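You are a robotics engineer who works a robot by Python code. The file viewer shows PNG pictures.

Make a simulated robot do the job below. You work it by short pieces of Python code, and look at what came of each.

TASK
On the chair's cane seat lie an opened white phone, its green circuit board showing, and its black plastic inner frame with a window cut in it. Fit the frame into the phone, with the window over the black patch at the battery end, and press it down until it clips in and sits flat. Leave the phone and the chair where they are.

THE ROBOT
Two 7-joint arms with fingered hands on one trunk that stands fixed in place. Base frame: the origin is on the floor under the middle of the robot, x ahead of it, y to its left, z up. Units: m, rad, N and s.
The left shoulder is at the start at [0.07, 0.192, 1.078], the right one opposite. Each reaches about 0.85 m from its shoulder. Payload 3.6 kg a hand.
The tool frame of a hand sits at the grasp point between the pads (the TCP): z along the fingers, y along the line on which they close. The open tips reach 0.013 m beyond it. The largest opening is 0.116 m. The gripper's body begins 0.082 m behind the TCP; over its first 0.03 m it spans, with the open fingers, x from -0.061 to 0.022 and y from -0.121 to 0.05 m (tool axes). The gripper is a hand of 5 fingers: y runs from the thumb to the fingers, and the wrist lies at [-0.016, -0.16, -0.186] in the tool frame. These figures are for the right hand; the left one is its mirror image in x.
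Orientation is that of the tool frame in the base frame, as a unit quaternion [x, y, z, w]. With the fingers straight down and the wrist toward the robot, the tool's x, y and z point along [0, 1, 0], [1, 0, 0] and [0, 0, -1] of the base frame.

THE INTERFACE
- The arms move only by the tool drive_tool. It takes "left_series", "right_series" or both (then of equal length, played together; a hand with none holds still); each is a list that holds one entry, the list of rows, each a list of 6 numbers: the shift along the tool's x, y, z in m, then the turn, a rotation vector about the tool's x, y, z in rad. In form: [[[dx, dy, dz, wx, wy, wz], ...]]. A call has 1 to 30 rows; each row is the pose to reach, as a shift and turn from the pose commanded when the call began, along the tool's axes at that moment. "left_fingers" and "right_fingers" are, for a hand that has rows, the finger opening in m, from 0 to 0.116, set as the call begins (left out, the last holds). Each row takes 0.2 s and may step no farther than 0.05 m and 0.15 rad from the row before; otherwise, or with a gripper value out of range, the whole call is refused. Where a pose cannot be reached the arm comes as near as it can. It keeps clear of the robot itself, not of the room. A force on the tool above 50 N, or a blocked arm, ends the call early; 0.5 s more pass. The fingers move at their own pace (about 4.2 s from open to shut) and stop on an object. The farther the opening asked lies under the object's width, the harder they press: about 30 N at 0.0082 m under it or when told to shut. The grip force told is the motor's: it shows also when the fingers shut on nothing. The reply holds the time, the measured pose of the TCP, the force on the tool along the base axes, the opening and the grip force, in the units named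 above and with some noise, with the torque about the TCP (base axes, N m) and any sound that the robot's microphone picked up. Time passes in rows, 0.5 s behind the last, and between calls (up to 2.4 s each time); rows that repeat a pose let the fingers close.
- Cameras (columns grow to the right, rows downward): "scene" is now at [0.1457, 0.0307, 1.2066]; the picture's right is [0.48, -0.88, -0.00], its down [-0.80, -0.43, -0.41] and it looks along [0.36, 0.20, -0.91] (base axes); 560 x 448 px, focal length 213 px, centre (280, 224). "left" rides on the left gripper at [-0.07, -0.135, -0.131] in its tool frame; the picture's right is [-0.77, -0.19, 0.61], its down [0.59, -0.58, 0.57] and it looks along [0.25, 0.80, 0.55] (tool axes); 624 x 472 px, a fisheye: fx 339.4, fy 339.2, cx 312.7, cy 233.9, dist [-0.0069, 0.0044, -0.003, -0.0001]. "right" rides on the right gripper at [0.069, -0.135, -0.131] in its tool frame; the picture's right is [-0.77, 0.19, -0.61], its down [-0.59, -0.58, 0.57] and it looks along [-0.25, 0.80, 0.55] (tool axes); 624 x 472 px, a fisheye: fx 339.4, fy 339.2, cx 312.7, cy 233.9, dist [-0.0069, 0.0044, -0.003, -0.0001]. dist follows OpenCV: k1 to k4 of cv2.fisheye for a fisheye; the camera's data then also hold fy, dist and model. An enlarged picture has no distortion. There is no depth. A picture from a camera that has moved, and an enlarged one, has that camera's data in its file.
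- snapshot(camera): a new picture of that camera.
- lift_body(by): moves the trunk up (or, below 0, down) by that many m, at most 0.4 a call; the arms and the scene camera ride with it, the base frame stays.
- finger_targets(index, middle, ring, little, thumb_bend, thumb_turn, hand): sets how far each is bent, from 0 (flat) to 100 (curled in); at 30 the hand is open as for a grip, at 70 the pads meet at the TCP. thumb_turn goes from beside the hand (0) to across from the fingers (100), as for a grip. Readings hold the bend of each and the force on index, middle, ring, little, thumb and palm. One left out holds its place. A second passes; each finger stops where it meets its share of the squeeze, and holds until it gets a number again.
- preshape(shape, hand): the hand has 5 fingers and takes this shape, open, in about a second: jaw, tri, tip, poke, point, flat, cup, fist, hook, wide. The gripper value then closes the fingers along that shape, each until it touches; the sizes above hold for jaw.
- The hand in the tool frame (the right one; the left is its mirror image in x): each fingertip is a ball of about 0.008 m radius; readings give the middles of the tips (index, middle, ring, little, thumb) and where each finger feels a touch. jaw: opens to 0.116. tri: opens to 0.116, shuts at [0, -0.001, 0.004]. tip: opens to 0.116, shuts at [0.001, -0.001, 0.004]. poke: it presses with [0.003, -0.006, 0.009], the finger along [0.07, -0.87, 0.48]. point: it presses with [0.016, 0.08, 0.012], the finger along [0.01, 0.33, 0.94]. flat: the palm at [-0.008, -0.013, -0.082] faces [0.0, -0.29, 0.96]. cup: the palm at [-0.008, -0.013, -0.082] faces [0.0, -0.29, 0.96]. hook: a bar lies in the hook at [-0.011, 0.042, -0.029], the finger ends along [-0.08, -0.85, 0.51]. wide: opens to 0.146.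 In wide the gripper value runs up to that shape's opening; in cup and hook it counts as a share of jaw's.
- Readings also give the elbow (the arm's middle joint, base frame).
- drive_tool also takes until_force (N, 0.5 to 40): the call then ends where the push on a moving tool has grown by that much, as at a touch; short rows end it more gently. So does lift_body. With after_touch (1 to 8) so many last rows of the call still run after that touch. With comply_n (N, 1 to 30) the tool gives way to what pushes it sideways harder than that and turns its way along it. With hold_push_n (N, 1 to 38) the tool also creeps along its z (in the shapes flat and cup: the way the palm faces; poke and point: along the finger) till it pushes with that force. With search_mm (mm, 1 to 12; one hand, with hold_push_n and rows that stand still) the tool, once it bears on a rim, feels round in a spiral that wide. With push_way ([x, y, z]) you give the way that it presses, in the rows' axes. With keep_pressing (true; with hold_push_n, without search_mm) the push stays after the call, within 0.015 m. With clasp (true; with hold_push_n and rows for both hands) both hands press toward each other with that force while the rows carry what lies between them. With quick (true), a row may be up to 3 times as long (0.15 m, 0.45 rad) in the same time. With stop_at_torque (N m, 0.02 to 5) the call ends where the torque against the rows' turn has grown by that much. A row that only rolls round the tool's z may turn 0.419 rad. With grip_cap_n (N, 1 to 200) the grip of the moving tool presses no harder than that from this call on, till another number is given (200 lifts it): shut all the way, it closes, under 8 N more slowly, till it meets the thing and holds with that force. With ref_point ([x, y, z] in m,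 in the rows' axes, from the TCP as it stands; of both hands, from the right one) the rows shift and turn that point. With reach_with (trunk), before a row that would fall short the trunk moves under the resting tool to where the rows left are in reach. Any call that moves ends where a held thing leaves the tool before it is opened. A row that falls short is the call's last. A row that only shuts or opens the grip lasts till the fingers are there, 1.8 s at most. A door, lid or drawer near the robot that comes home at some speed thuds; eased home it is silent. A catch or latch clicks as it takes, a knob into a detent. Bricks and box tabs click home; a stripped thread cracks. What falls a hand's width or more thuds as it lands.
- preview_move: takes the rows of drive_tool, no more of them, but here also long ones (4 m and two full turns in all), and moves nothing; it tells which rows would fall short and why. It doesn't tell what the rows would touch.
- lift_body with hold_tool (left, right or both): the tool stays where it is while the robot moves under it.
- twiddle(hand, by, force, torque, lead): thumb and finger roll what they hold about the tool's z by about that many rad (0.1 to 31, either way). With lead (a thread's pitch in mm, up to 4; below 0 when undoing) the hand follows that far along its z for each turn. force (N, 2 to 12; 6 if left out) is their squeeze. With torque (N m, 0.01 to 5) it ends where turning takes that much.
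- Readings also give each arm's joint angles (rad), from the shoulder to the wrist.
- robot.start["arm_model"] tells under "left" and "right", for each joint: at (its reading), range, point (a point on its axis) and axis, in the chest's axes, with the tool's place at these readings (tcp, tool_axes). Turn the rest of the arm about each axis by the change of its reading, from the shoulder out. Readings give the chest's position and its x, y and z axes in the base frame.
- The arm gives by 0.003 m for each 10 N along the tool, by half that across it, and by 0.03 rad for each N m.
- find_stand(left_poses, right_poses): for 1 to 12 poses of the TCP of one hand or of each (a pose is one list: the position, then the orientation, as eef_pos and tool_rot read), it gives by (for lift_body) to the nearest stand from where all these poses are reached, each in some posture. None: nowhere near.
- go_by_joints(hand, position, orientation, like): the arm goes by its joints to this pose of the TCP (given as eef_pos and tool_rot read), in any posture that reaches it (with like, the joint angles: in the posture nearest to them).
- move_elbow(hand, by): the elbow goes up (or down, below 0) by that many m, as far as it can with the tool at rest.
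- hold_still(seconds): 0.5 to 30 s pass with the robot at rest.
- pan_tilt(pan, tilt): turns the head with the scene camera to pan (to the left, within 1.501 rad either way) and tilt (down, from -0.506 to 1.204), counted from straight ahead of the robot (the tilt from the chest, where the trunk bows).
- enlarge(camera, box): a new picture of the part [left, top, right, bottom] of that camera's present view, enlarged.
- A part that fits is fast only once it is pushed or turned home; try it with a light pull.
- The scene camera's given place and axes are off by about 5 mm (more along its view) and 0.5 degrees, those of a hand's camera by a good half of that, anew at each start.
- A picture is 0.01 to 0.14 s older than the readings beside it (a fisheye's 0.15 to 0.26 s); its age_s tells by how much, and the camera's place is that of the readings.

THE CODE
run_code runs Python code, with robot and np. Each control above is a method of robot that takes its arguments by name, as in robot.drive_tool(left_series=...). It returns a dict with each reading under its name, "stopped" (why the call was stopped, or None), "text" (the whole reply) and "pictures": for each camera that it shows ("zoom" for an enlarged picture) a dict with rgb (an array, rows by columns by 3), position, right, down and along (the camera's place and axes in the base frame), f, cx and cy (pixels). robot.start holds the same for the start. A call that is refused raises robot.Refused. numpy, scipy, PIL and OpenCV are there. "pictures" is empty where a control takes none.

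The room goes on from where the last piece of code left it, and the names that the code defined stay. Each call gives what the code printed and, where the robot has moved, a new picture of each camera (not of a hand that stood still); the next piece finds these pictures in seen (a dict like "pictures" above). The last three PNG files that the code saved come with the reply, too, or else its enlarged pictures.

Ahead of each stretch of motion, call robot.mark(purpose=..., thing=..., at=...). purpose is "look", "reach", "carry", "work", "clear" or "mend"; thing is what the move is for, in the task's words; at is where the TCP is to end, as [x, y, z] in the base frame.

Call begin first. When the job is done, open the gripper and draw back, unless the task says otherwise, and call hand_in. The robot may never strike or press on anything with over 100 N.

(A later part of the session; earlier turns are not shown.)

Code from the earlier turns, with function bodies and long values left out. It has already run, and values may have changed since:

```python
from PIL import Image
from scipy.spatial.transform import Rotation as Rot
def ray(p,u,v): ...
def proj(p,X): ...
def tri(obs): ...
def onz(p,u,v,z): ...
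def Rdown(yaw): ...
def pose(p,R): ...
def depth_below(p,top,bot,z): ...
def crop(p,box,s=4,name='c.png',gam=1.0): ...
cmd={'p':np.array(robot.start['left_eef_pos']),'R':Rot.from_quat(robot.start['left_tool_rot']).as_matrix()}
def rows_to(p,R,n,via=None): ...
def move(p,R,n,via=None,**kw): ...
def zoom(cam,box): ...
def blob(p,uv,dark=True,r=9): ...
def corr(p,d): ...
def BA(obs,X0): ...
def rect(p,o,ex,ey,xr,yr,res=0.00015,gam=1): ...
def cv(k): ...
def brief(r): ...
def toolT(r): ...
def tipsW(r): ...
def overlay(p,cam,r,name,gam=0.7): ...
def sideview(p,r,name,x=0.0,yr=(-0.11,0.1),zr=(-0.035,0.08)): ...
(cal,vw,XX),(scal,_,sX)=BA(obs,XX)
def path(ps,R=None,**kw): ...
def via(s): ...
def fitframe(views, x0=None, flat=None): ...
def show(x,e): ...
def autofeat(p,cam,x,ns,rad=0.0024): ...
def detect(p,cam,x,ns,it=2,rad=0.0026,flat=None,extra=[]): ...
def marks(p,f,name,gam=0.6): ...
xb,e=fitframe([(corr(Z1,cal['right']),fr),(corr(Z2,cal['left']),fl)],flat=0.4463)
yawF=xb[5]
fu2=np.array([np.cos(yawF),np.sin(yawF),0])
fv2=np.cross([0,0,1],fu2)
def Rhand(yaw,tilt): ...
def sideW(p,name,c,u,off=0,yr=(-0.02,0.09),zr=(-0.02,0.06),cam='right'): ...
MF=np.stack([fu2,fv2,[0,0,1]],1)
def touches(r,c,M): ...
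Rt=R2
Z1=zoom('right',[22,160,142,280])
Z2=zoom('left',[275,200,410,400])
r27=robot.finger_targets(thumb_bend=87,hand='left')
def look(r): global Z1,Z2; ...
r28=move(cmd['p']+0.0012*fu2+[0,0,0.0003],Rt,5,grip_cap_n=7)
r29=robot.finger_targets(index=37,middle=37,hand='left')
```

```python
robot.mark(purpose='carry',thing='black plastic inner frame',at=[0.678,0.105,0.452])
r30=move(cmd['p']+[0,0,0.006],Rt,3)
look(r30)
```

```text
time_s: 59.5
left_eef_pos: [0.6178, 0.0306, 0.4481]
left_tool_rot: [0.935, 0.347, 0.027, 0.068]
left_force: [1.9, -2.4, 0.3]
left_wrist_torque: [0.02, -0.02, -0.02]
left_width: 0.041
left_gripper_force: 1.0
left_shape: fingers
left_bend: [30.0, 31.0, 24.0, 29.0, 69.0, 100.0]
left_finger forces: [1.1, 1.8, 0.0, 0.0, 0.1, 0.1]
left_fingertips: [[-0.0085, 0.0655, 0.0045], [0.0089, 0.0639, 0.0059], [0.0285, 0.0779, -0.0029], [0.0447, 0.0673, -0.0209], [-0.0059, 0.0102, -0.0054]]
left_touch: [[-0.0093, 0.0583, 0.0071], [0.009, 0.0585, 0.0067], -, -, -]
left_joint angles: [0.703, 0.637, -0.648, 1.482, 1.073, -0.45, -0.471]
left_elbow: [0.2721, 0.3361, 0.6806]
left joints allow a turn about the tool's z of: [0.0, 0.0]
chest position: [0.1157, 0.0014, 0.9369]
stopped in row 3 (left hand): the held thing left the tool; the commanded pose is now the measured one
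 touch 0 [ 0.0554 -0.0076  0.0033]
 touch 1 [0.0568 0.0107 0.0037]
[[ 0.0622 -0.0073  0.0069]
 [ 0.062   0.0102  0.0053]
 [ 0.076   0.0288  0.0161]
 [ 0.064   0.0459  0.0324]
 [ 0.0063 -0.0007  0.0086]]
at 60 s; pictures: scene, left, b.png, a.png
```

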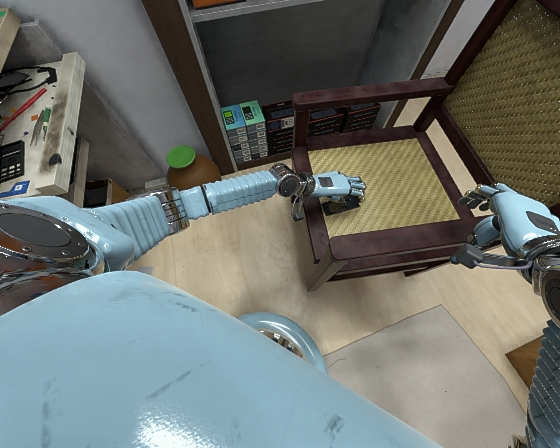

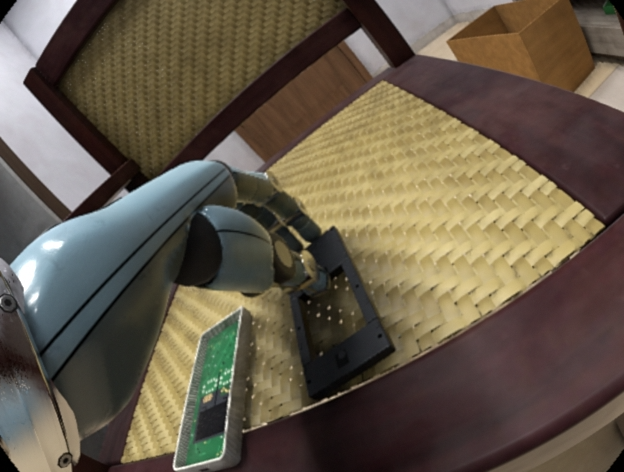

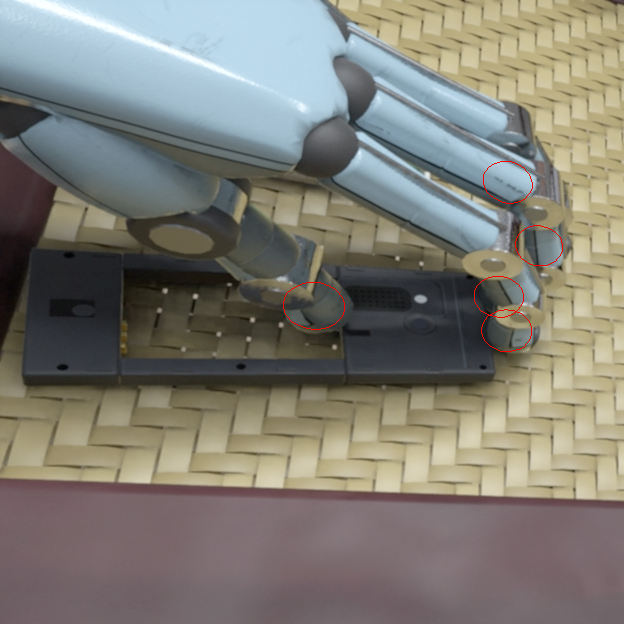

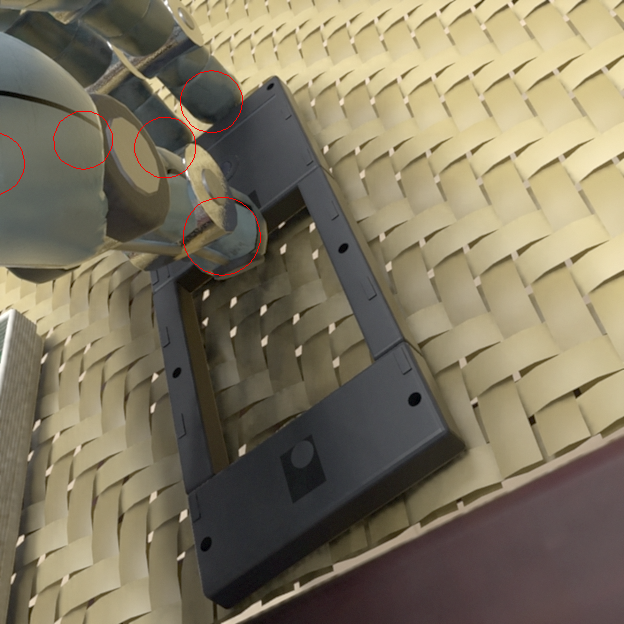

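```python
fr={n:blob(Z1,q,n!='led',6 if n!='led' else 10) for n,q in [('tn',(483,367)),('mn',(241,367)),('bf',(68,255)),('bn',(62,367)),('led',(420,299))]}
fl={n:blob(Z2,q,True,r) for n,q,r in [('tn',(269,86),7),('mn',(343,247),10),('mf',(177,372),9),('bf',(205,544),12),('bn',(414,399),12)]}
xr,e=fitframe([(corr(Z1,cal['right']),fr)],xb);show(xr,e)
xl,e=fitframe([(corr(Z2,cal['left']),fl)],xb);show(xl,e)
Zs=zoom('right',[10,190,60,245]);Image.fromarray(Zs['rgb']).save('a.png')
Zt=zoom('right',[60,185,130,250]);sideW(Zt,'b.png',xb[:3],fu2,zr=(-0.02,0.04))
tp,R=toolT(r30)
fc=np.array([0,0.0584,0.007])
R2=Rhand(yawF-np.radians(4),15.5);p2=tp+R@fc-R2@fc+[0,0,0.002]-0.003*fu2
print(p2,robot.preview_move(left_series=[rows_to(p2,R2,5)])['text'])
R3=Rhand(np.radians(-56.5),13)
print(robot.preview_move(left_series=[rows_to([0.676,0.112,0.445],R3,8)])['text'])
for nm,q in (('wrist',[0.016,-0.16,-0.186]),('cam',[-0.07,-0.135,-0.131])): print(nm,p2+R2@np.array(q))
Zc=zoom('scene',[240,140,400,270]);Image.fromarray(Zc['rgb']).save('c.png')
```

```text
[0.6144 0.0247 0.4486] [ -0.24  -2.15 -45.96] rms 0.14
[0.6146 0.0248 0.4483] [  0.18  -2.36 -46.03] rms 0.29
[0.616  0.0322 0.4428] every row is in reach
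left fingertips at the last pose, as now bent (base frame): [[0.652, -0.022, 0.456], [0.665, -0.01, 0.455], [0.688, -0.005, 0.467], [0.69, 0.016, 0.481], [0.618, 0.022, 0.451]]
every row is in reach
left fingertips at the last pose, as now bent (base frame): [[0.705, 0.053, 0.456], [0.72, 0.063, 0.455], [0.743, 0.065, 0.467], [0.748, 0.086, 0.481], [0.677, 0.101, 0.453]]
wrist [0.4949 0.1969 0.5793]
cam [0.4551 0.1113 0.533 ]
at 60 s; pictures: scene, a.png, b.png, c.png
```

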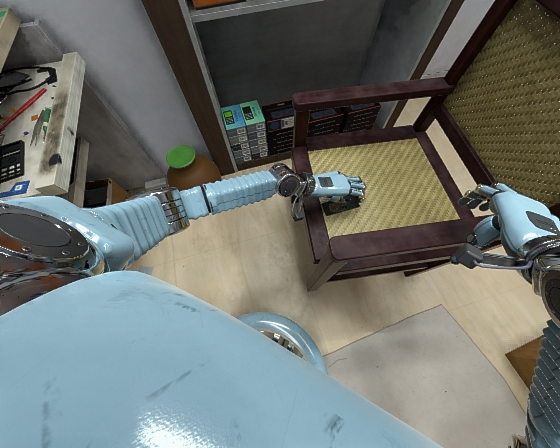

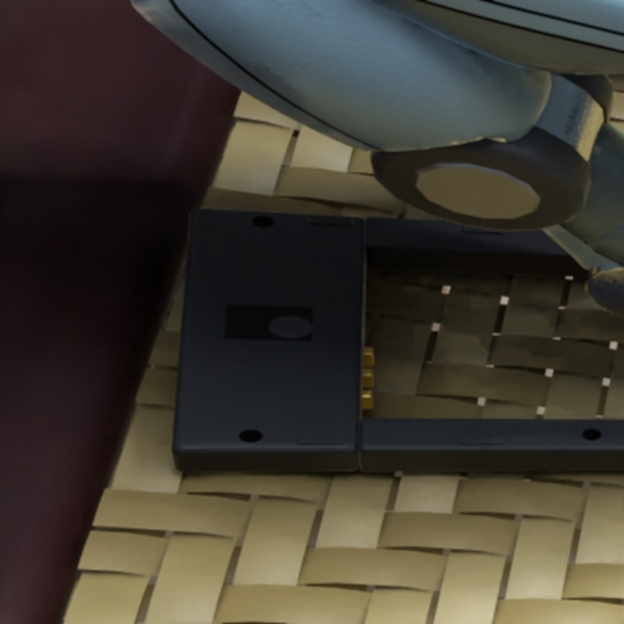

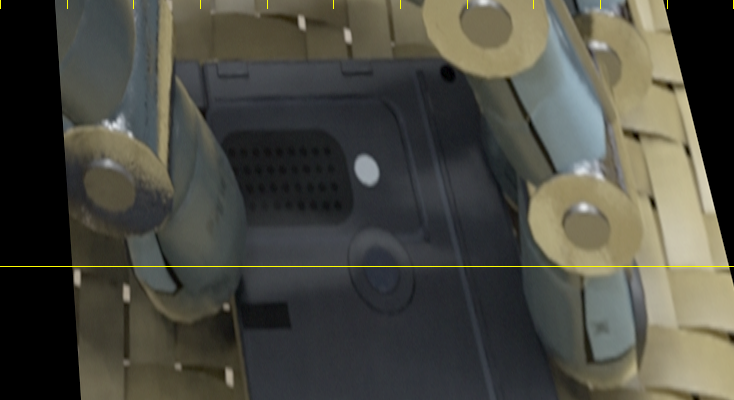

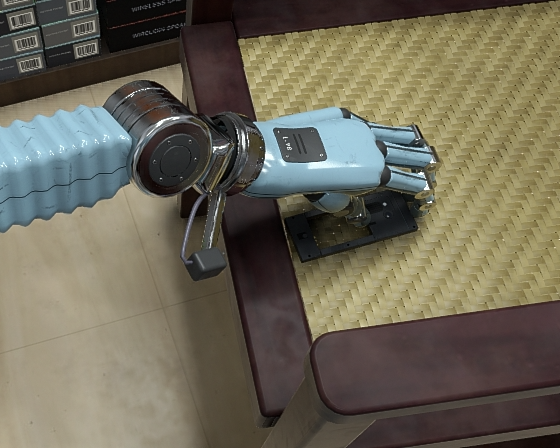

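```python
robot.mark(purpose='mend',thing='black plastic inner frame',at=[0.619,0.030,0.447])
r31=robot.finger_targets(thumb_bend=78,hand='left')
def look2(r,x0):
    global Z1,Z2
    brief(r);touches(r,xb[:3],MF);print((tipsW(r)-xb[:3])@MF)
    Z1=zoom('right',[22,160,142,280]);Z2=zoom('left',[275,200,410,400])
    xr,e,fr=detect(Z1,'right',x0,['tn','mn','bf','bn','led']);show(xr,e)
    marks(Z1,fr,'b.png');overlay(Z2,'left',r,'a.png')
    Zt=zoom('right',[60,180,135,250]);sideW(Zt,'c.png',xb[:3],fu2,zr=(-0.02,0.04))
    return xr
xr=look2(r31,xr)
```

```text
time_s: 60.4
left_eef_pos: [0.6178, 0.0306, 0.4481]
left_tool_rot: [0.935, 0.347, 0.027, 0.068]
left_force: [1.8, -2.3, -1.0]
left_mean force: [1.48, -2.35, 0.02]
left_wrist_torque: [-0.02, 0.0, -0.02]
left_width: 0.0422
left_gripper_force: 1.3
left_shape: fingers
left_bend: [30.0, 31.0, 24.0, 29.0, 70.0, 100.0]
left_finger forces: [1.1, 1.8, 0.1, 0.0, 0.1, 0.0]
left_fingertips: [[-0.0085, 0.0655, 0.0045], [0.0089, 0.0639, 0.0059], [0.0285, 0.0779, -0.0029], [0.0447, 0.0673, -0.0209], [-0.0066, 0.0088, -0.004]]
left_touch: [[-0.0084, 0.0588, 0.0069], [0.0091, 0.0577, 0.0061], -, -, -]
left_joint angles: [0.703, 0.637, -0.648, 1.482, 1.073, -0.452, -0.471]
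left_elbow: [0.2721, 0.3361, 0.6806]
chest position: [0.1157, 0.0014, 0.9369]
 touch 0 [ 0.0559 -0.0067  0.0035]
 touch 1 [0.056  0.0108 0.0042]
[[ 0.0622 -0.0073  0.0069]
 [ 0.062   0.0102  0.0053]
 [ 0.076   0.0288  0.0161]
 [ 0.064   0.0459  0.0324]
 [ 0.0051 -0.0013  0.007 ]]
[0.6145 0.0246 0.4485] [ -0.18  -2.17 -46.01] rms 0.17
at 60 s; pictures: scene, b.png, a.png, c.png
```

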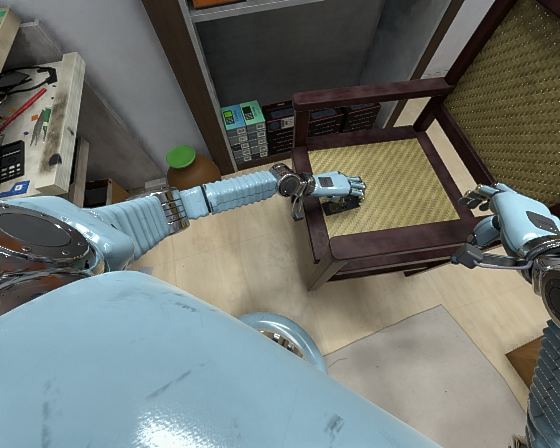

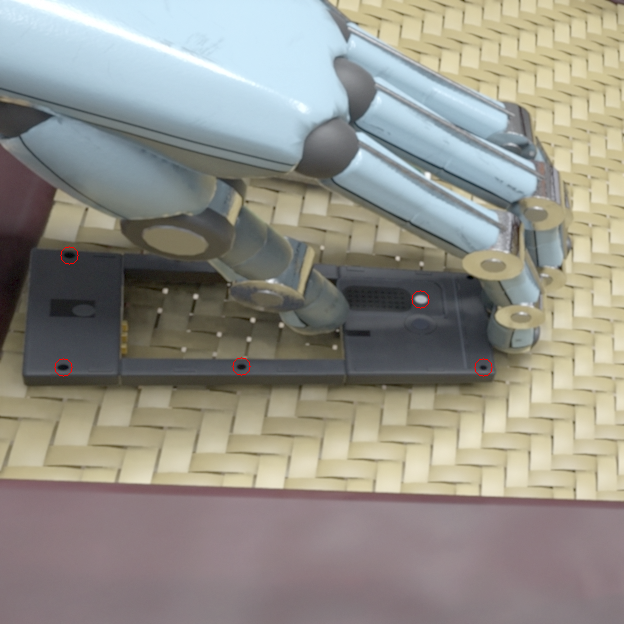

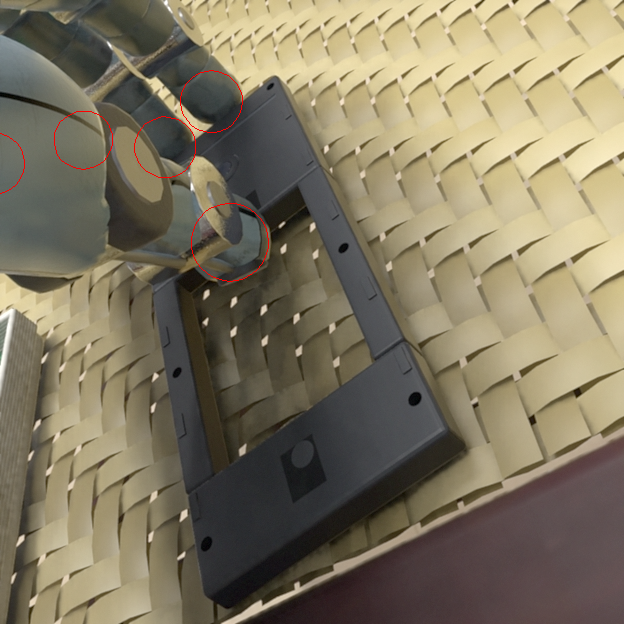

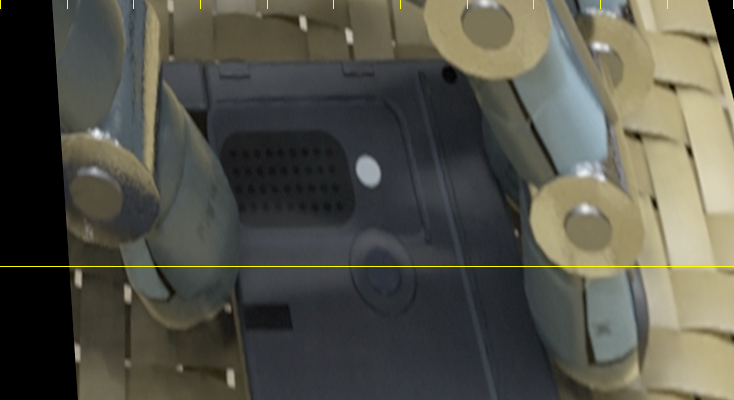

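```python
r32=robot.finger_targets(thumb_bend=75.5,hand='left')
xr=look2(r32,xr)
```

```text
time_s: 61.3
left_eef_pos: [0.6178, 0.0305, 0.448]
left_tool_rot: [0.935, 0.347, 0.027, 0.068]
left_force: [2.5, -1.9, -0.2]
left_mean force: [1.79, -2.3, 0.37]
left_wrist_torque: [0.0, -0.01, -0.02]
left_width: 0.0447
left_gripper_force: 1.1
left_shape: fingers
left_bend: [30.0, 31.0, 24.0, 29.0, 70.0, 100.0]
left_finger forces: [1.0, 1.7, 0.1, 0.1, 0.0, 0.0]
left_fingertips: [[-0.0085, 0.0655, 0.0045], [0.0089, 0.0639, 0.0059], [0.0285, 0.0779, -0.0029], [0.0447, 0.0673, -0.0209], [-0.0059, 0.006, -0.0031]]
left_touch: [[-0.0089, 0.0594, 0.007], [0.0093, 0.0579, 0.0075], -, -, -]
left_joint angles: [0.703, 0.637, -0.648, 1.482, 1.073, -0.452, -0.471]
left_elbow: [0.2721, 0.3361, 0.6806]
chest position: [0.1157, 0.0014, 0.9369]
 touch 0 [ 0.0566 -0.0073  0.0034]
 touch 1 [0.0564 0.0109 0.0028]
[[ 0.0622 -0.0073  0.0068]
 [ 0.0621  0.0101  0.0052]
 [ 0.076   0.0287  0.016 ]
 [ 0.0641  0.0458  0.0323]
 [ 0.0026 -0.0005  0.0056]]
[0.6146 0.0247 0.4485] [ -0.21  -2.15 -46.04] rms 0.17
at 61 s; pictures: scene, b.png, a.png, c.png
```

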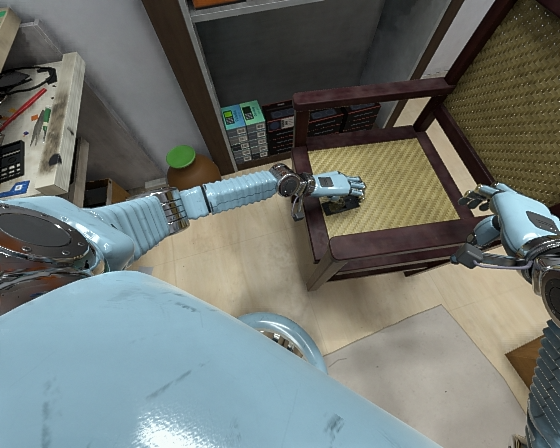

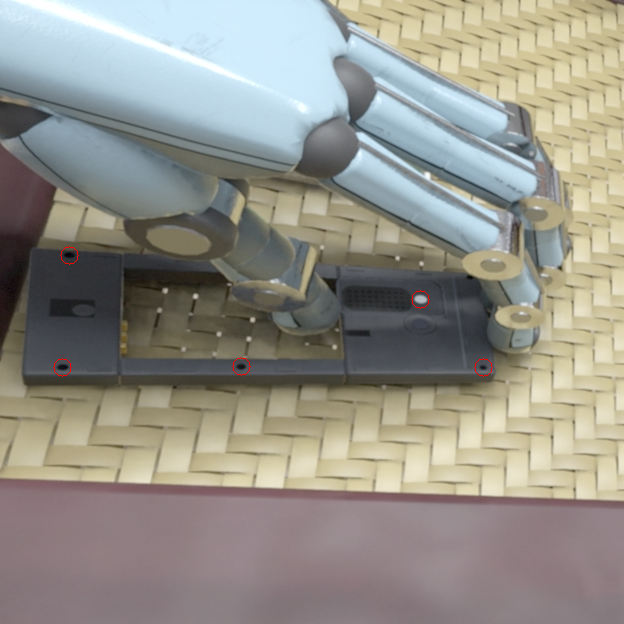

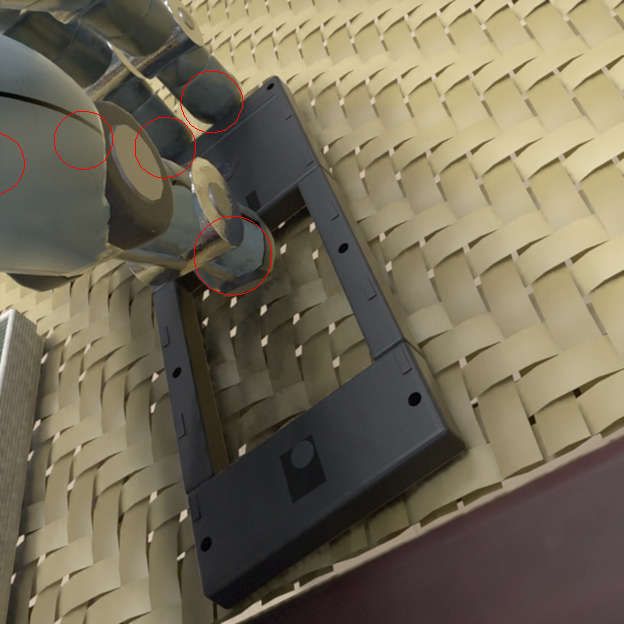

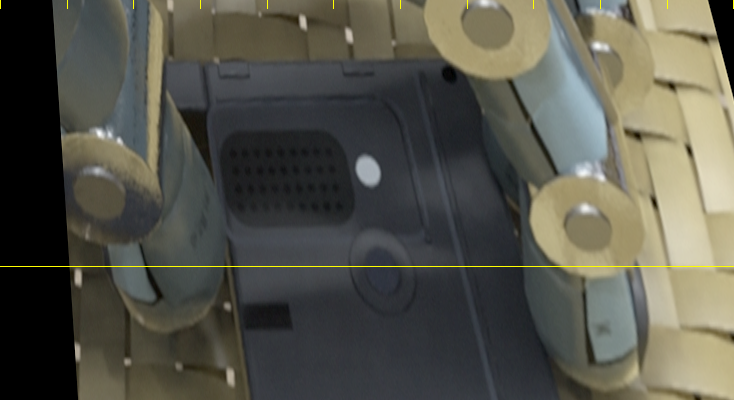

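```python
R0=cmd['R'];R2=Rot.from_rotvec(-np.radians(7.8)*fv2).as_matrix()@R0
p2=cmd['p']+R0@fc-R2@fc+np.array([0,0,0.006])-0.0007*fu2
print((R2@np.array([-0.006,0.006,-0.003])+p2-xb[:3])@MF)
r33=move(p2,R2,6)
xp=xr.copy();xp[2]+=0.003;xp[4]-=np.radians(3)
xr=look2(r33,xp)
```

```text
[ 0.002  -0.0005  0.0043]
time_s: 62.9
left_eef_pos: [0.6184, 0.03, 0.447]
left_tool_rot: [0.928, 0.345, 0.056, 0.131]
left_force: [2.5, -4.4, -0.2]
left_wrist_torque: [0.02, -0.02, -0.02]
left_width: 0.0469
left_gripper_force: 1.3
left_shape: fingers
left_bend: [30.0, 31.0, 24.0, 29.0, 61.0, 100.0]
left_finger forces: [1.2, 2.1, 0.0, 0.1, 0.0, 0.0]
left_fingertips: [[-0.0085, 0.0655, 0.0045], [0.0089, 0.0639, 0.0059], [0.0285, 0.0779, -0.0029], [0.0447, 0.0673, -0.0209], [-0.0056, 0.0045, -0.0024]]
left_touch: [[-0.0098, 0.059, 0.0073], [0.0087, 0.0579, 0.0072], -, -, -]
left_joint angles: [0.679, 0.663, -0.702, 1.435, 1.497, -0.25, -0.885]
left_elbow: [0.2658, 0.344, 0.6835]
left joints allow a turn about the tool's z of: [0.0, 0.0]
chest position: [0.1156, 0.0014, 0.9369]
 touch 0 [ 0.0562 -0.008   0.0102]
 touch 1 [0.0564 0.0105 0.0102]
[[ 0.0617 -0.0072  0.0147]
 [ 0.0618  0.0103  0.0132]
 [ 0.074   0.0289  0.0258]
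 [ 0.0599  0.046   0.0403]
 [ 0.0016  0.      0.0042]]
[0.6145 0.0251 0.4516] [ -0.35  -5.07 -45.58] rms 0.15
at 63 s; pictures: scene, left, b.png, a.png, c.png
```

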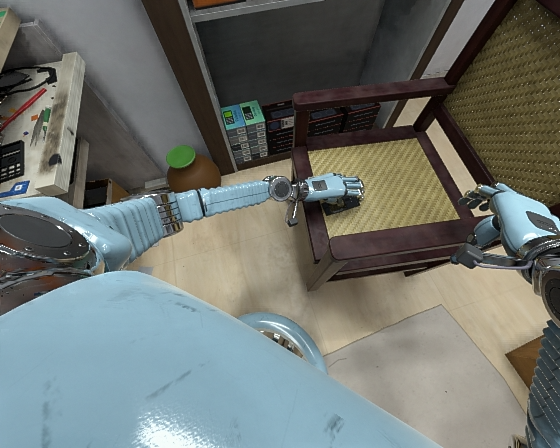

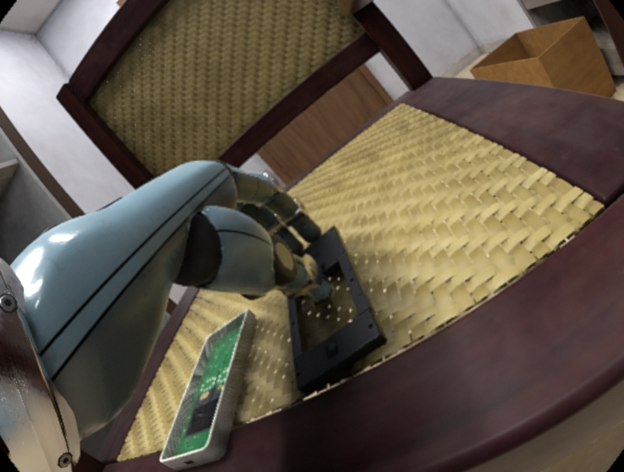

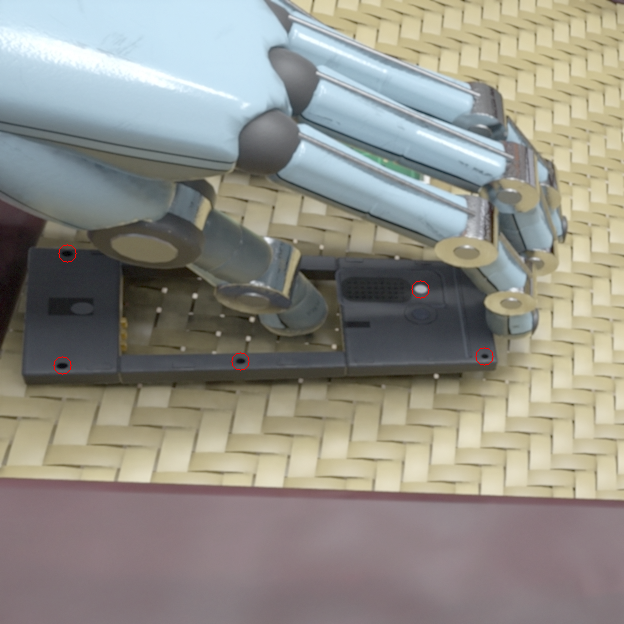

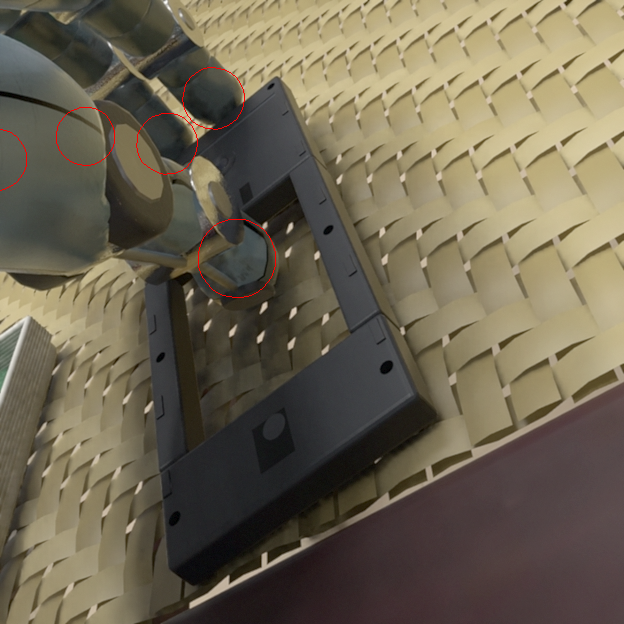

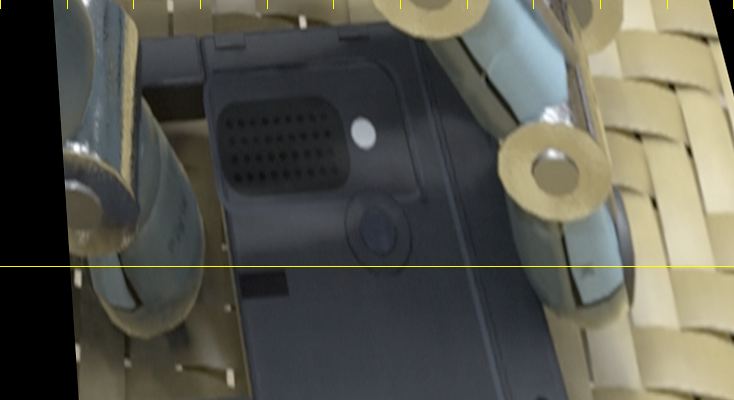

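```python
r34=robot.finger_targets(thumb_bend=82,hand='left')
xr=look2(r34,xr)
```

```text
time_s: 63.8
left_eef_pos: [0.6183, 0.03, 0.4468]
left_tool_rot: [0.928, 0.344, 0.054, 0.13]
left_force: [1.9, -3.3, -1.0]
left_mean force: [2.12, -2.9, 0.4]
left_wrist_torque: [-0.02, 0.0, 0.01]
left_width: 0.0469
left_gripper_force: 2.2
left_shape: fingers
left_bend: [30.0, 31.0, 24.0, 29.0, 61.0, 100.0]
left_finger forces: [1.3, 2.1, 0.1, 0.1, 0.0, 0.0]
left_fingertips: [[-0.0085, 0.0655, 0.0045], [0.0089, 0.0639, 0.0059], [0.0285, 0.0779, -0.0029], [0.0447, 0.0673, -0.0209], [-0.0056, 0.0045, -0.0024]]
left_touch: [[-0.0086, 0.0591, 0.0071], [0.0088, 0.058, 0.0065], -, -, -]
left_joint angles: [0.679, 0.663, -0.702, 1.435, 1.497, -0.25, -0.885]
left_elbow: [0.2658, 0.344, 0.6835]
chest position: [0.1157, 0.0014, 0.9369]
 touch 0 [ 0.0562 -0.007   0.0101]
 touch 1 [0.0562 0.0104 0.0105]
[[ 0.0617 -0.0073  0.0143]
 [ 0.0617  0.0101  0.0127]
 [ 0.0741  0.0288  0.0253]
 [ 0.0601  0.0458  0.0398]
 [ 0.0015 -0.      0.004 ]]
[0.6144 0.0252 0.4519] [ -0.27  -5.55 -45.7 ] rms 0.17
at 64 s; pictures: scene, b.png, a.png, c.png
```

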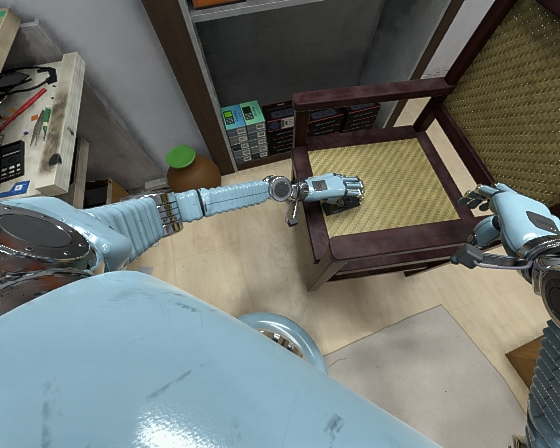

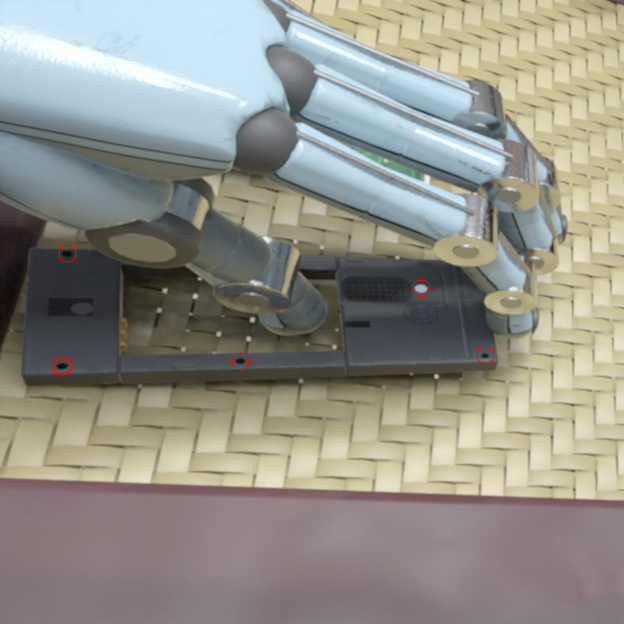

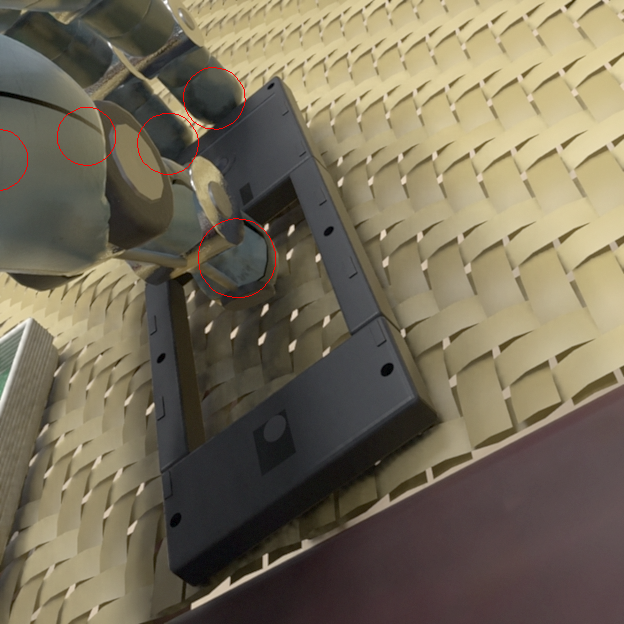

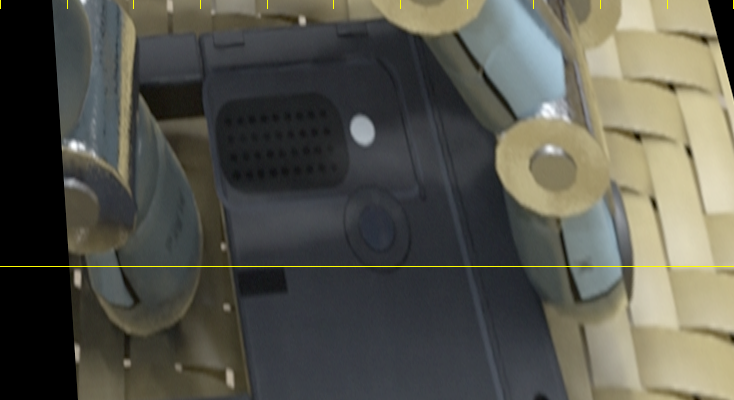

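```python
r35=robot.finger_targets(thumb_bend=87,hand='left')
xr=look2(r35,xr)
```

```text
time_s: 64.7
left_eef_pos: [0.6183, 0.0301, 0.4468]
left_tool_rot: [0.928, 0.344, 0.054, 0.13]
left_force: [2.6, -2.2, 1.0]
left_mean force: [2.19, -3.08, 0.52]
left_wrist_torque: [-0.02, 0.03, -0.03]
left_width: 0.0469
left_gripper_force: 1.5
left_shape: fingers
left_bend: [30.0, 31.0, 24.0, 29.0, 61.0, 100.0]
left_finger forces: [1.2, 2.2, 0.0, 0.1, 0.0, 0.0]
left_fingertips: [[-0.0085, 0.0655, 0.0045], [0.0089, 0.0639, 0.0059], [0.0285, 0.0779, -0.0029], [0.0447, 0.0673, -0.0209], [-0.0056, 0.0045, -0.0024]]
left_touch: [[-0.0086, 0.0594, 0.0066], [0.0091, 0.0565, 0.0067], -, -, -]
left_joint angles: [0.679, 0.663, -0.702, 1.435, 1.497, -0.25, -0.885]
left_elbow: [0.2658, 0.344, 0.6835]
chest position: [0.1157, 0.0014, 0.9369]
 touch 0 [ 0.0563 -0.0069  0.0106]
 touch 1 [0.0548 0.0109 0.0099]
[[ 0.0616 -0.0073  0.0143]
 [ 0.0617  0.0102  0.0127]
 [ 0.074   0.0288  0.0253]
 [ 0.06    0.0459  0.0398]
 [ 0.0014  0.      0.004 ]]
[0.6144 0.0252 0.4519] [ -0.32  -5.55 -45.67] rms 0.21
at 65 s; pictures: scene, b.png, a.png, c.png
```

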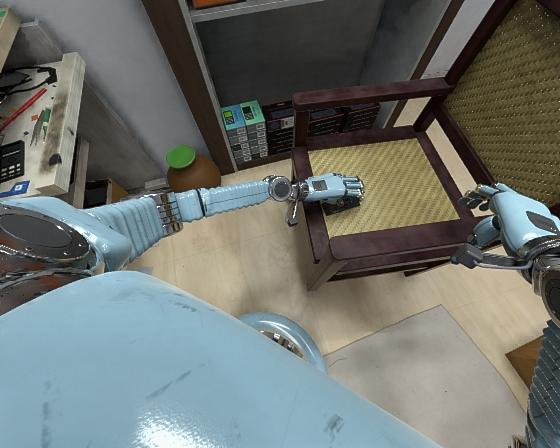

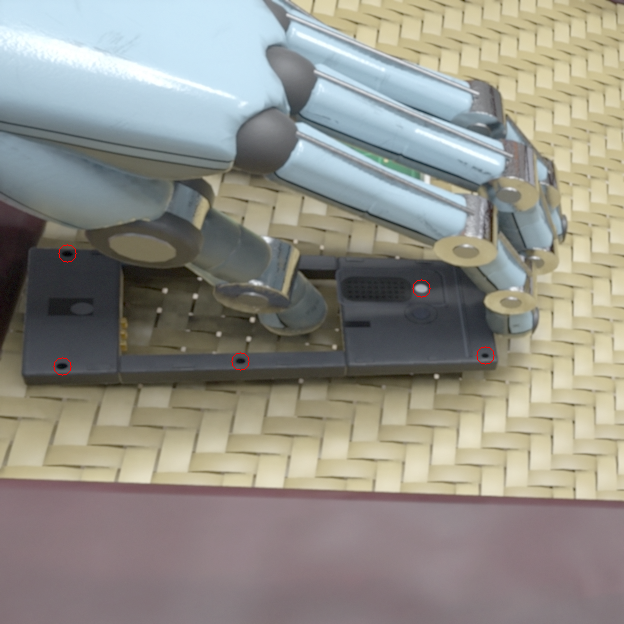

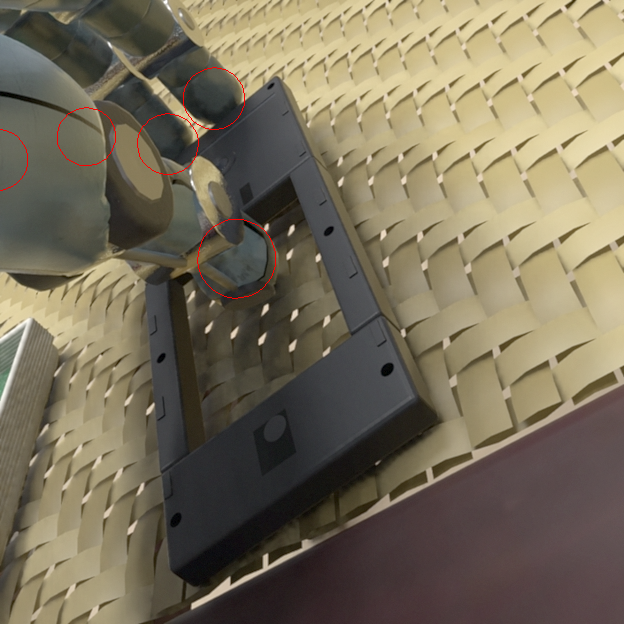

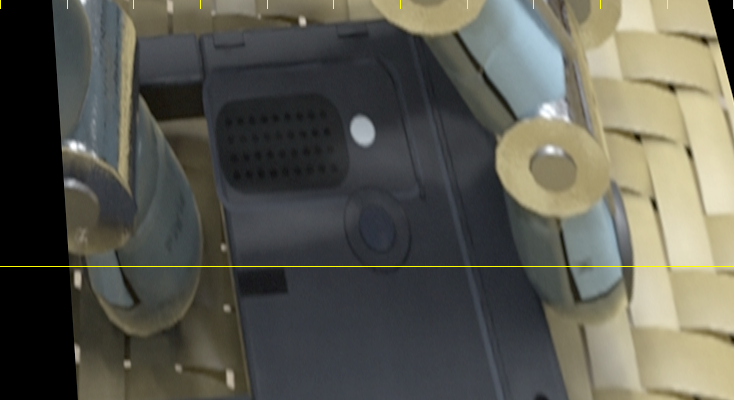

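```python
r=robot.finger_targets(index=45,middle=45,hand='left')
print(r['left_finger forces'],r['left_fingertips'],r['left_mean force'])
if r['left_finger forces'][4]<1.5 and r['left_finger forces'][1]>0.8:
    d=fu2*np.cos(0.09)+np.array([0,0,np.sin(0.09)]);p0=cmd['p'].copy()
    r=path([p0+d*s for s in np.linspace(0.0004,0.0045,11)],grip_cap_n=10)
r36=r
xr=look2(r36,xr)
```

```text
[2.0, 2.6, 0.0, 0.1, 0.0, 0.0] [[-0.0091, 0.0641, 0.0045], [0.0091, 0.0628, 0.0061], [0.0285, 0.0779, -0.0029], [0.0447, 0.0673, -0.0209], [-0.005, 0.0052, -0.002]] [2.88, -4.23, 0.79]
time_s: 68.4
left_eef_pos: [0.6219, 0.0271, 0.4471]
left_tool_rot: [0.928, 0.345, 0.055, 0.13]
left_force: [1.7, -1.2, 1.9]
left_wrist_torque: [-0.02, -0.05, -0.04]
left_width: 0.0422
left_gripper_force: 2.5
left_shape: fingers
left_bend: [33.0, 34.0, 24.0, 29.0, 71.0, 100.0]
left_finger forces: [1.1, 2.2, 0.0, 0.2, 2.0, 0.0]
left_fingertips: [[-0.0097, 0.0605, 0.0068], [0.0088, 0.0599, 0.0086], [0.0285, 0.0779, -0.0029], [0.0447, 0.0673, -0.0209], [-0.0051, 0.0042, -0.0018]]
left_touch: [[-0.0098, 0.0549, 0.0089], [0.0085, 0.0532, 0.0093], -, -, [-0.0064, 0.0078, 0.0037]]
left_joint angles: [0.688, 0.654, -0.705, 1.422, 1.492, -0.25, -0.881]
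left_elbow: [0.2646, 0.3435, 0.6852]
left joints allow a turn about the tool's z of: [0.0, 0.0]
chest position: [0.1156, 0.0015, 0.9369]
 touch 0 [ 0.0573 -0.0073  0.0075]
 touch 1 [0.057  0.0111 0.0068]
 touch 4 [ 0.0109 -0.0006 -0.0007]
[[ 0.062  -0.0076  0.011 ]
 [ 0.0632  0.0109  0.0094]
 [ 0.0786  0.0294  0.0257]
 [ 0.0645  0.0464  0.0402]
 [ 0.006   0.001   0.0036]]
[0.6144 0.0249 0.4502] [ -0.22  -3.93 -45.9 ] rms 0.12
at 68 s; pictures: scene, left, b.png, a.png, c.png
```

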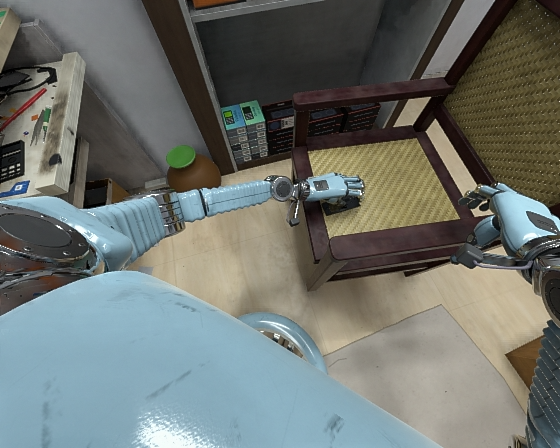

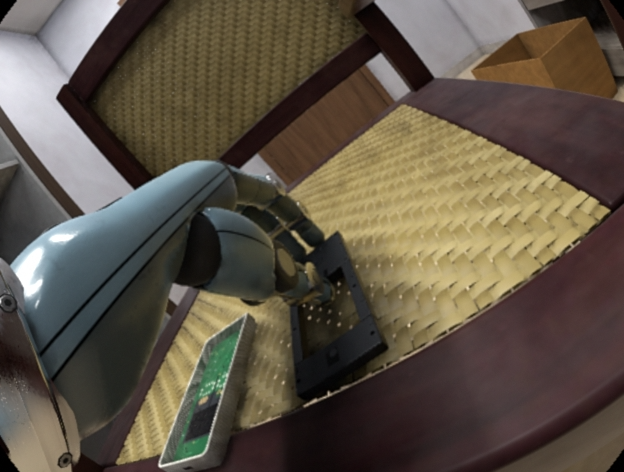

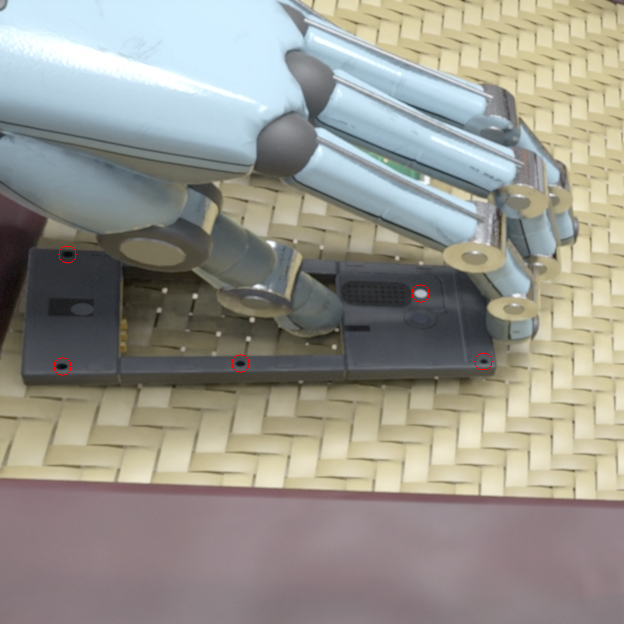

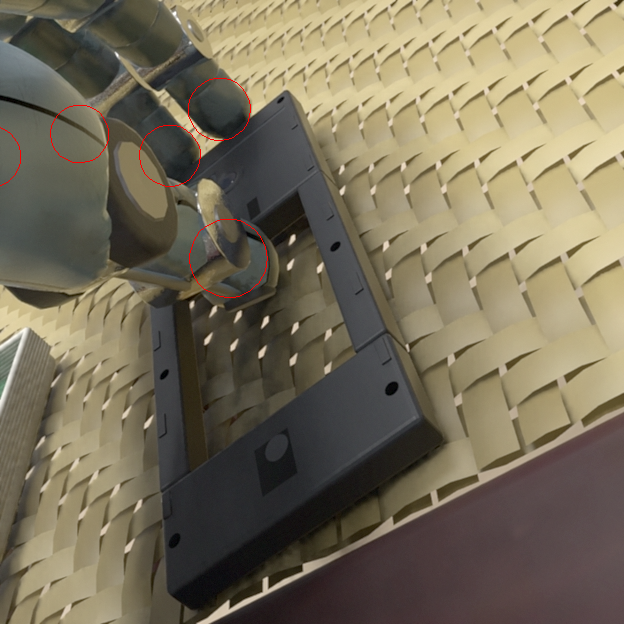

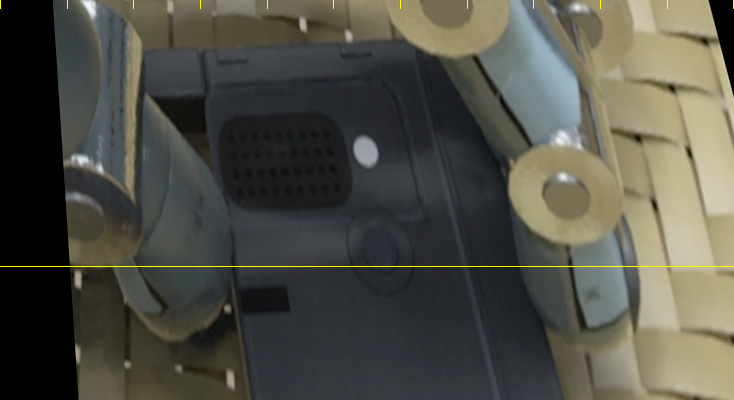

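```python
robot.mark(purpose='carry',thing='black plastic inner frame',at=[0.678,0.105,0.455])
dp=np.array([0,0,0.009])+0.003*fu2
r37=move(cmd['p']+dp,cmd['R'],5)
xp=xr.copy();xp[:3]+=dp-0.001*fu2
xr=look2(r37,xp)
```

```text
time_s: 69.4
left_eef_pos: [0.6231, 0.0259, 0.4542]
left_tool_rot: [0.928, 0.345, 0.056, 0.13]
left_force: [0.0, 0.4, 0.3]
left_wrist_torque: [-0.01, -0.03, 0.01]
left_width: 0.0388
left_gripper_force: 0.0
left_shape: fingers
left_bend: [35.0, 37.0, 24.0, 29.0, 70.0, 100.0]
left_finger forces: [0.1, 0.0, 0.1, 0.0, 0.0, 0.1]
left_fingertips: [[-0.0091, 0.0571, 0.0078], [0.0092, 0.055, 0.0079], [0.0285, 0.0779, -0.0029], [0.0447, 0.0673, -0.0209], [-0.0049, 0.0039, -0.0027]]
left_joint angles: [0.693, 0.661, -0.705, 1.445, 1.421, -0.255, -0.798]
left_elbow: [0.272, 0.3458, 0.6845]
left joints allow a turn about the tool's z of: [0.0, 0.0]
chest position: [0.1155, 0.0016, 0.9369]
stopped in row 4 (left hand): the held thing left the tool; the commanded pose is now the measured one
[[ 0.0608 -0.0067  0.0163]
 [ 0.0601  0.0117  0.0158]
 [ 0.0803  0.0294  0.0329]
 [ 0.0662  0.0464  0.0474]
 [ 0.0072  0.0012  0.0115]]
[0.6228 0.0296 0.4535] [-19.23  -5.71 -46.95] rms 9.54
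at 69 s; pictures: scene, left, b.png, a.png, c.png
```

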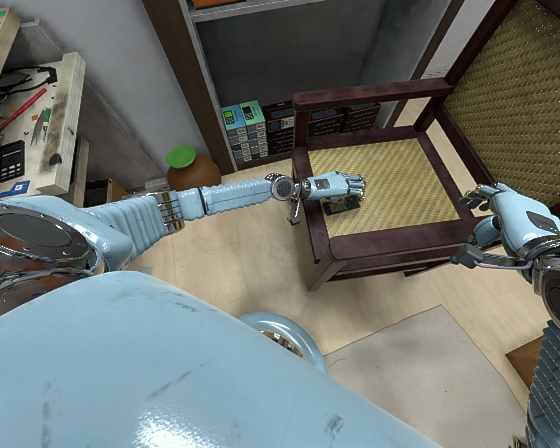

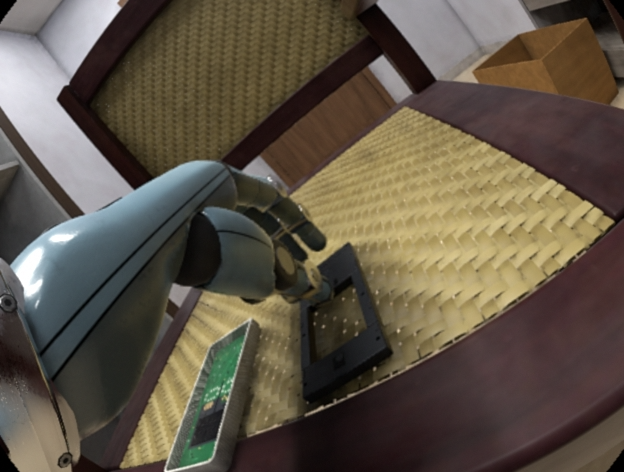

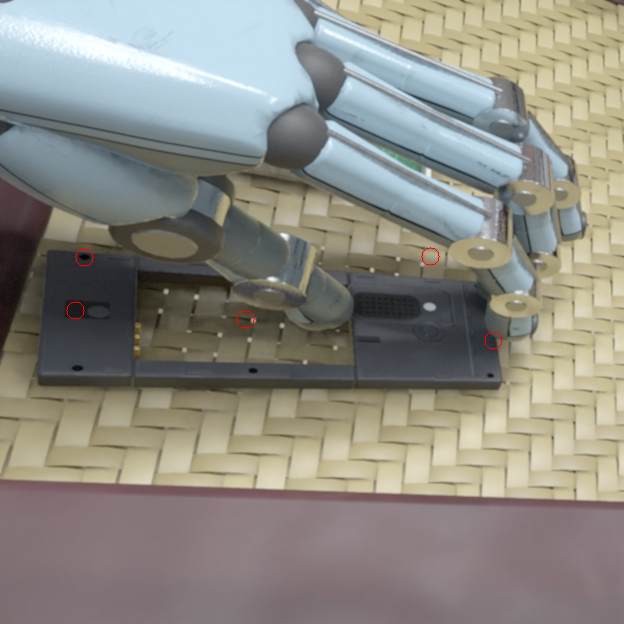

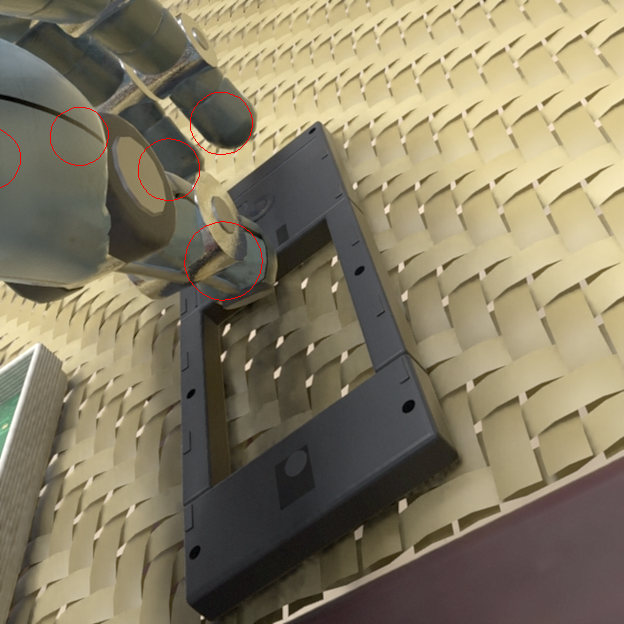

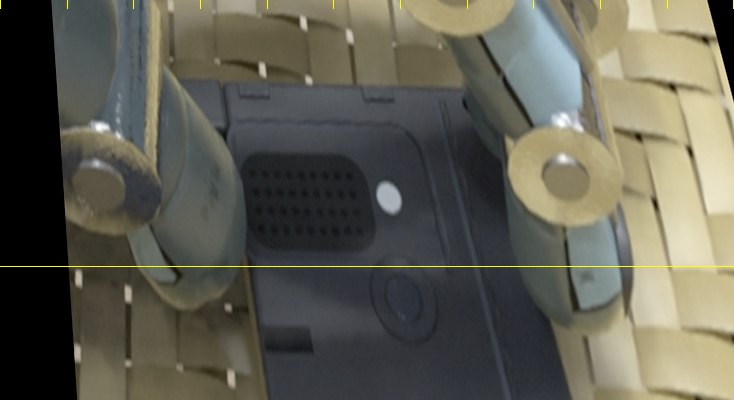

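```python
fr={n:blob(Z1,q,n!='led',6 if n!='led' else 10) for n,q in [('tn',(490,375)),('mn',(253,370)),('bf',(85,257)),('bn',(78,368)),('led',(429,307))]}
xc,e=fitframe([(corr(Z1,cal['right']),fr)],xb,flat=0.4463);show(xc,e)
yawF=xc[5];fu2=np.array([np.cos(yawF),np.sin(yawF),0]);fv2=np.cross([0,0,1],fu2);MF=np.stack([fu2,fv2,[0,0,1]],1)
xb_old=xb;xb=xc
mdir=np.array([0.594,-0.805,0])
def farcorner(x): return x[:3]+Rot.from_euler('xyz',x[3:]).as_matrix()@np.array([-0.058,0.0238,-0.0068])
lip=farcorner(np.r_[0.6145,0.0247,0.4485,np.radians([-0.2,-2.16,-46.0])])@mdir
print('gap to seam',farcorner(xc)@mdir-lip)
Rt=Rhand(yawF,0)
p1=xc[:3]+0.0363*fu2;p1[2]=0.469
robot.mark(purpose='mend',thing='black plastic inner frame',at=[float(a) for a in p1])
p0=cmd['p'].copy()
def via(s):
    q=p0+(p1-p0)*s; q[2]=p0[2]+(p1[2]-p0[2])*(1-(1-s)**2); return q
r=move(p1,Rt,7,via=via)
r38=robot.preshape(shape='tri',hand='left');brief(r38)
```

```text
[0.6165 0.0224 0.4463] [ -0.   -0.  -46.4] rms 0.19
gap to seam 0.002851338662546221
time_s: 72.1
left_eef_pos: [0.6423, -0.0047, 0.4691]
left_tool_rot: [0.928, 0.372, -0.002, -0.001]
left_force: [-0.7, 0.1, -0.2]
left_wrist_torque: [-0.01, 0.02, 0.01]
left_width: 0.1063
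left_gripper_force: 0.1
left_shape: tri
left_bend: [30.0, 30.0, 92.0, 92.0, 36.0, 98.0]
left_finger forces: [0.1, 0.0, 0.1, 0.1, 0.0, 0.0]
left_fingertips: [[-0.0093, 0.0658, 0.0046], [0.0087, 0.0666, 0.0051], [0.0256, -0.0254, -0.0448], [0.037, -0.0299, -0.0518], [0.0001, -0.0628, 0.005]]
left_joint angles: [0.82, 0.506, -0.595, 1.478, 0.757, -0.744, -0.166]
left_elbow: [0.3084, 0.2912, 0.6784]
chest position: [0.1157, 0.0015, 0.9369]
at 72 s; pictures: scene, left
```

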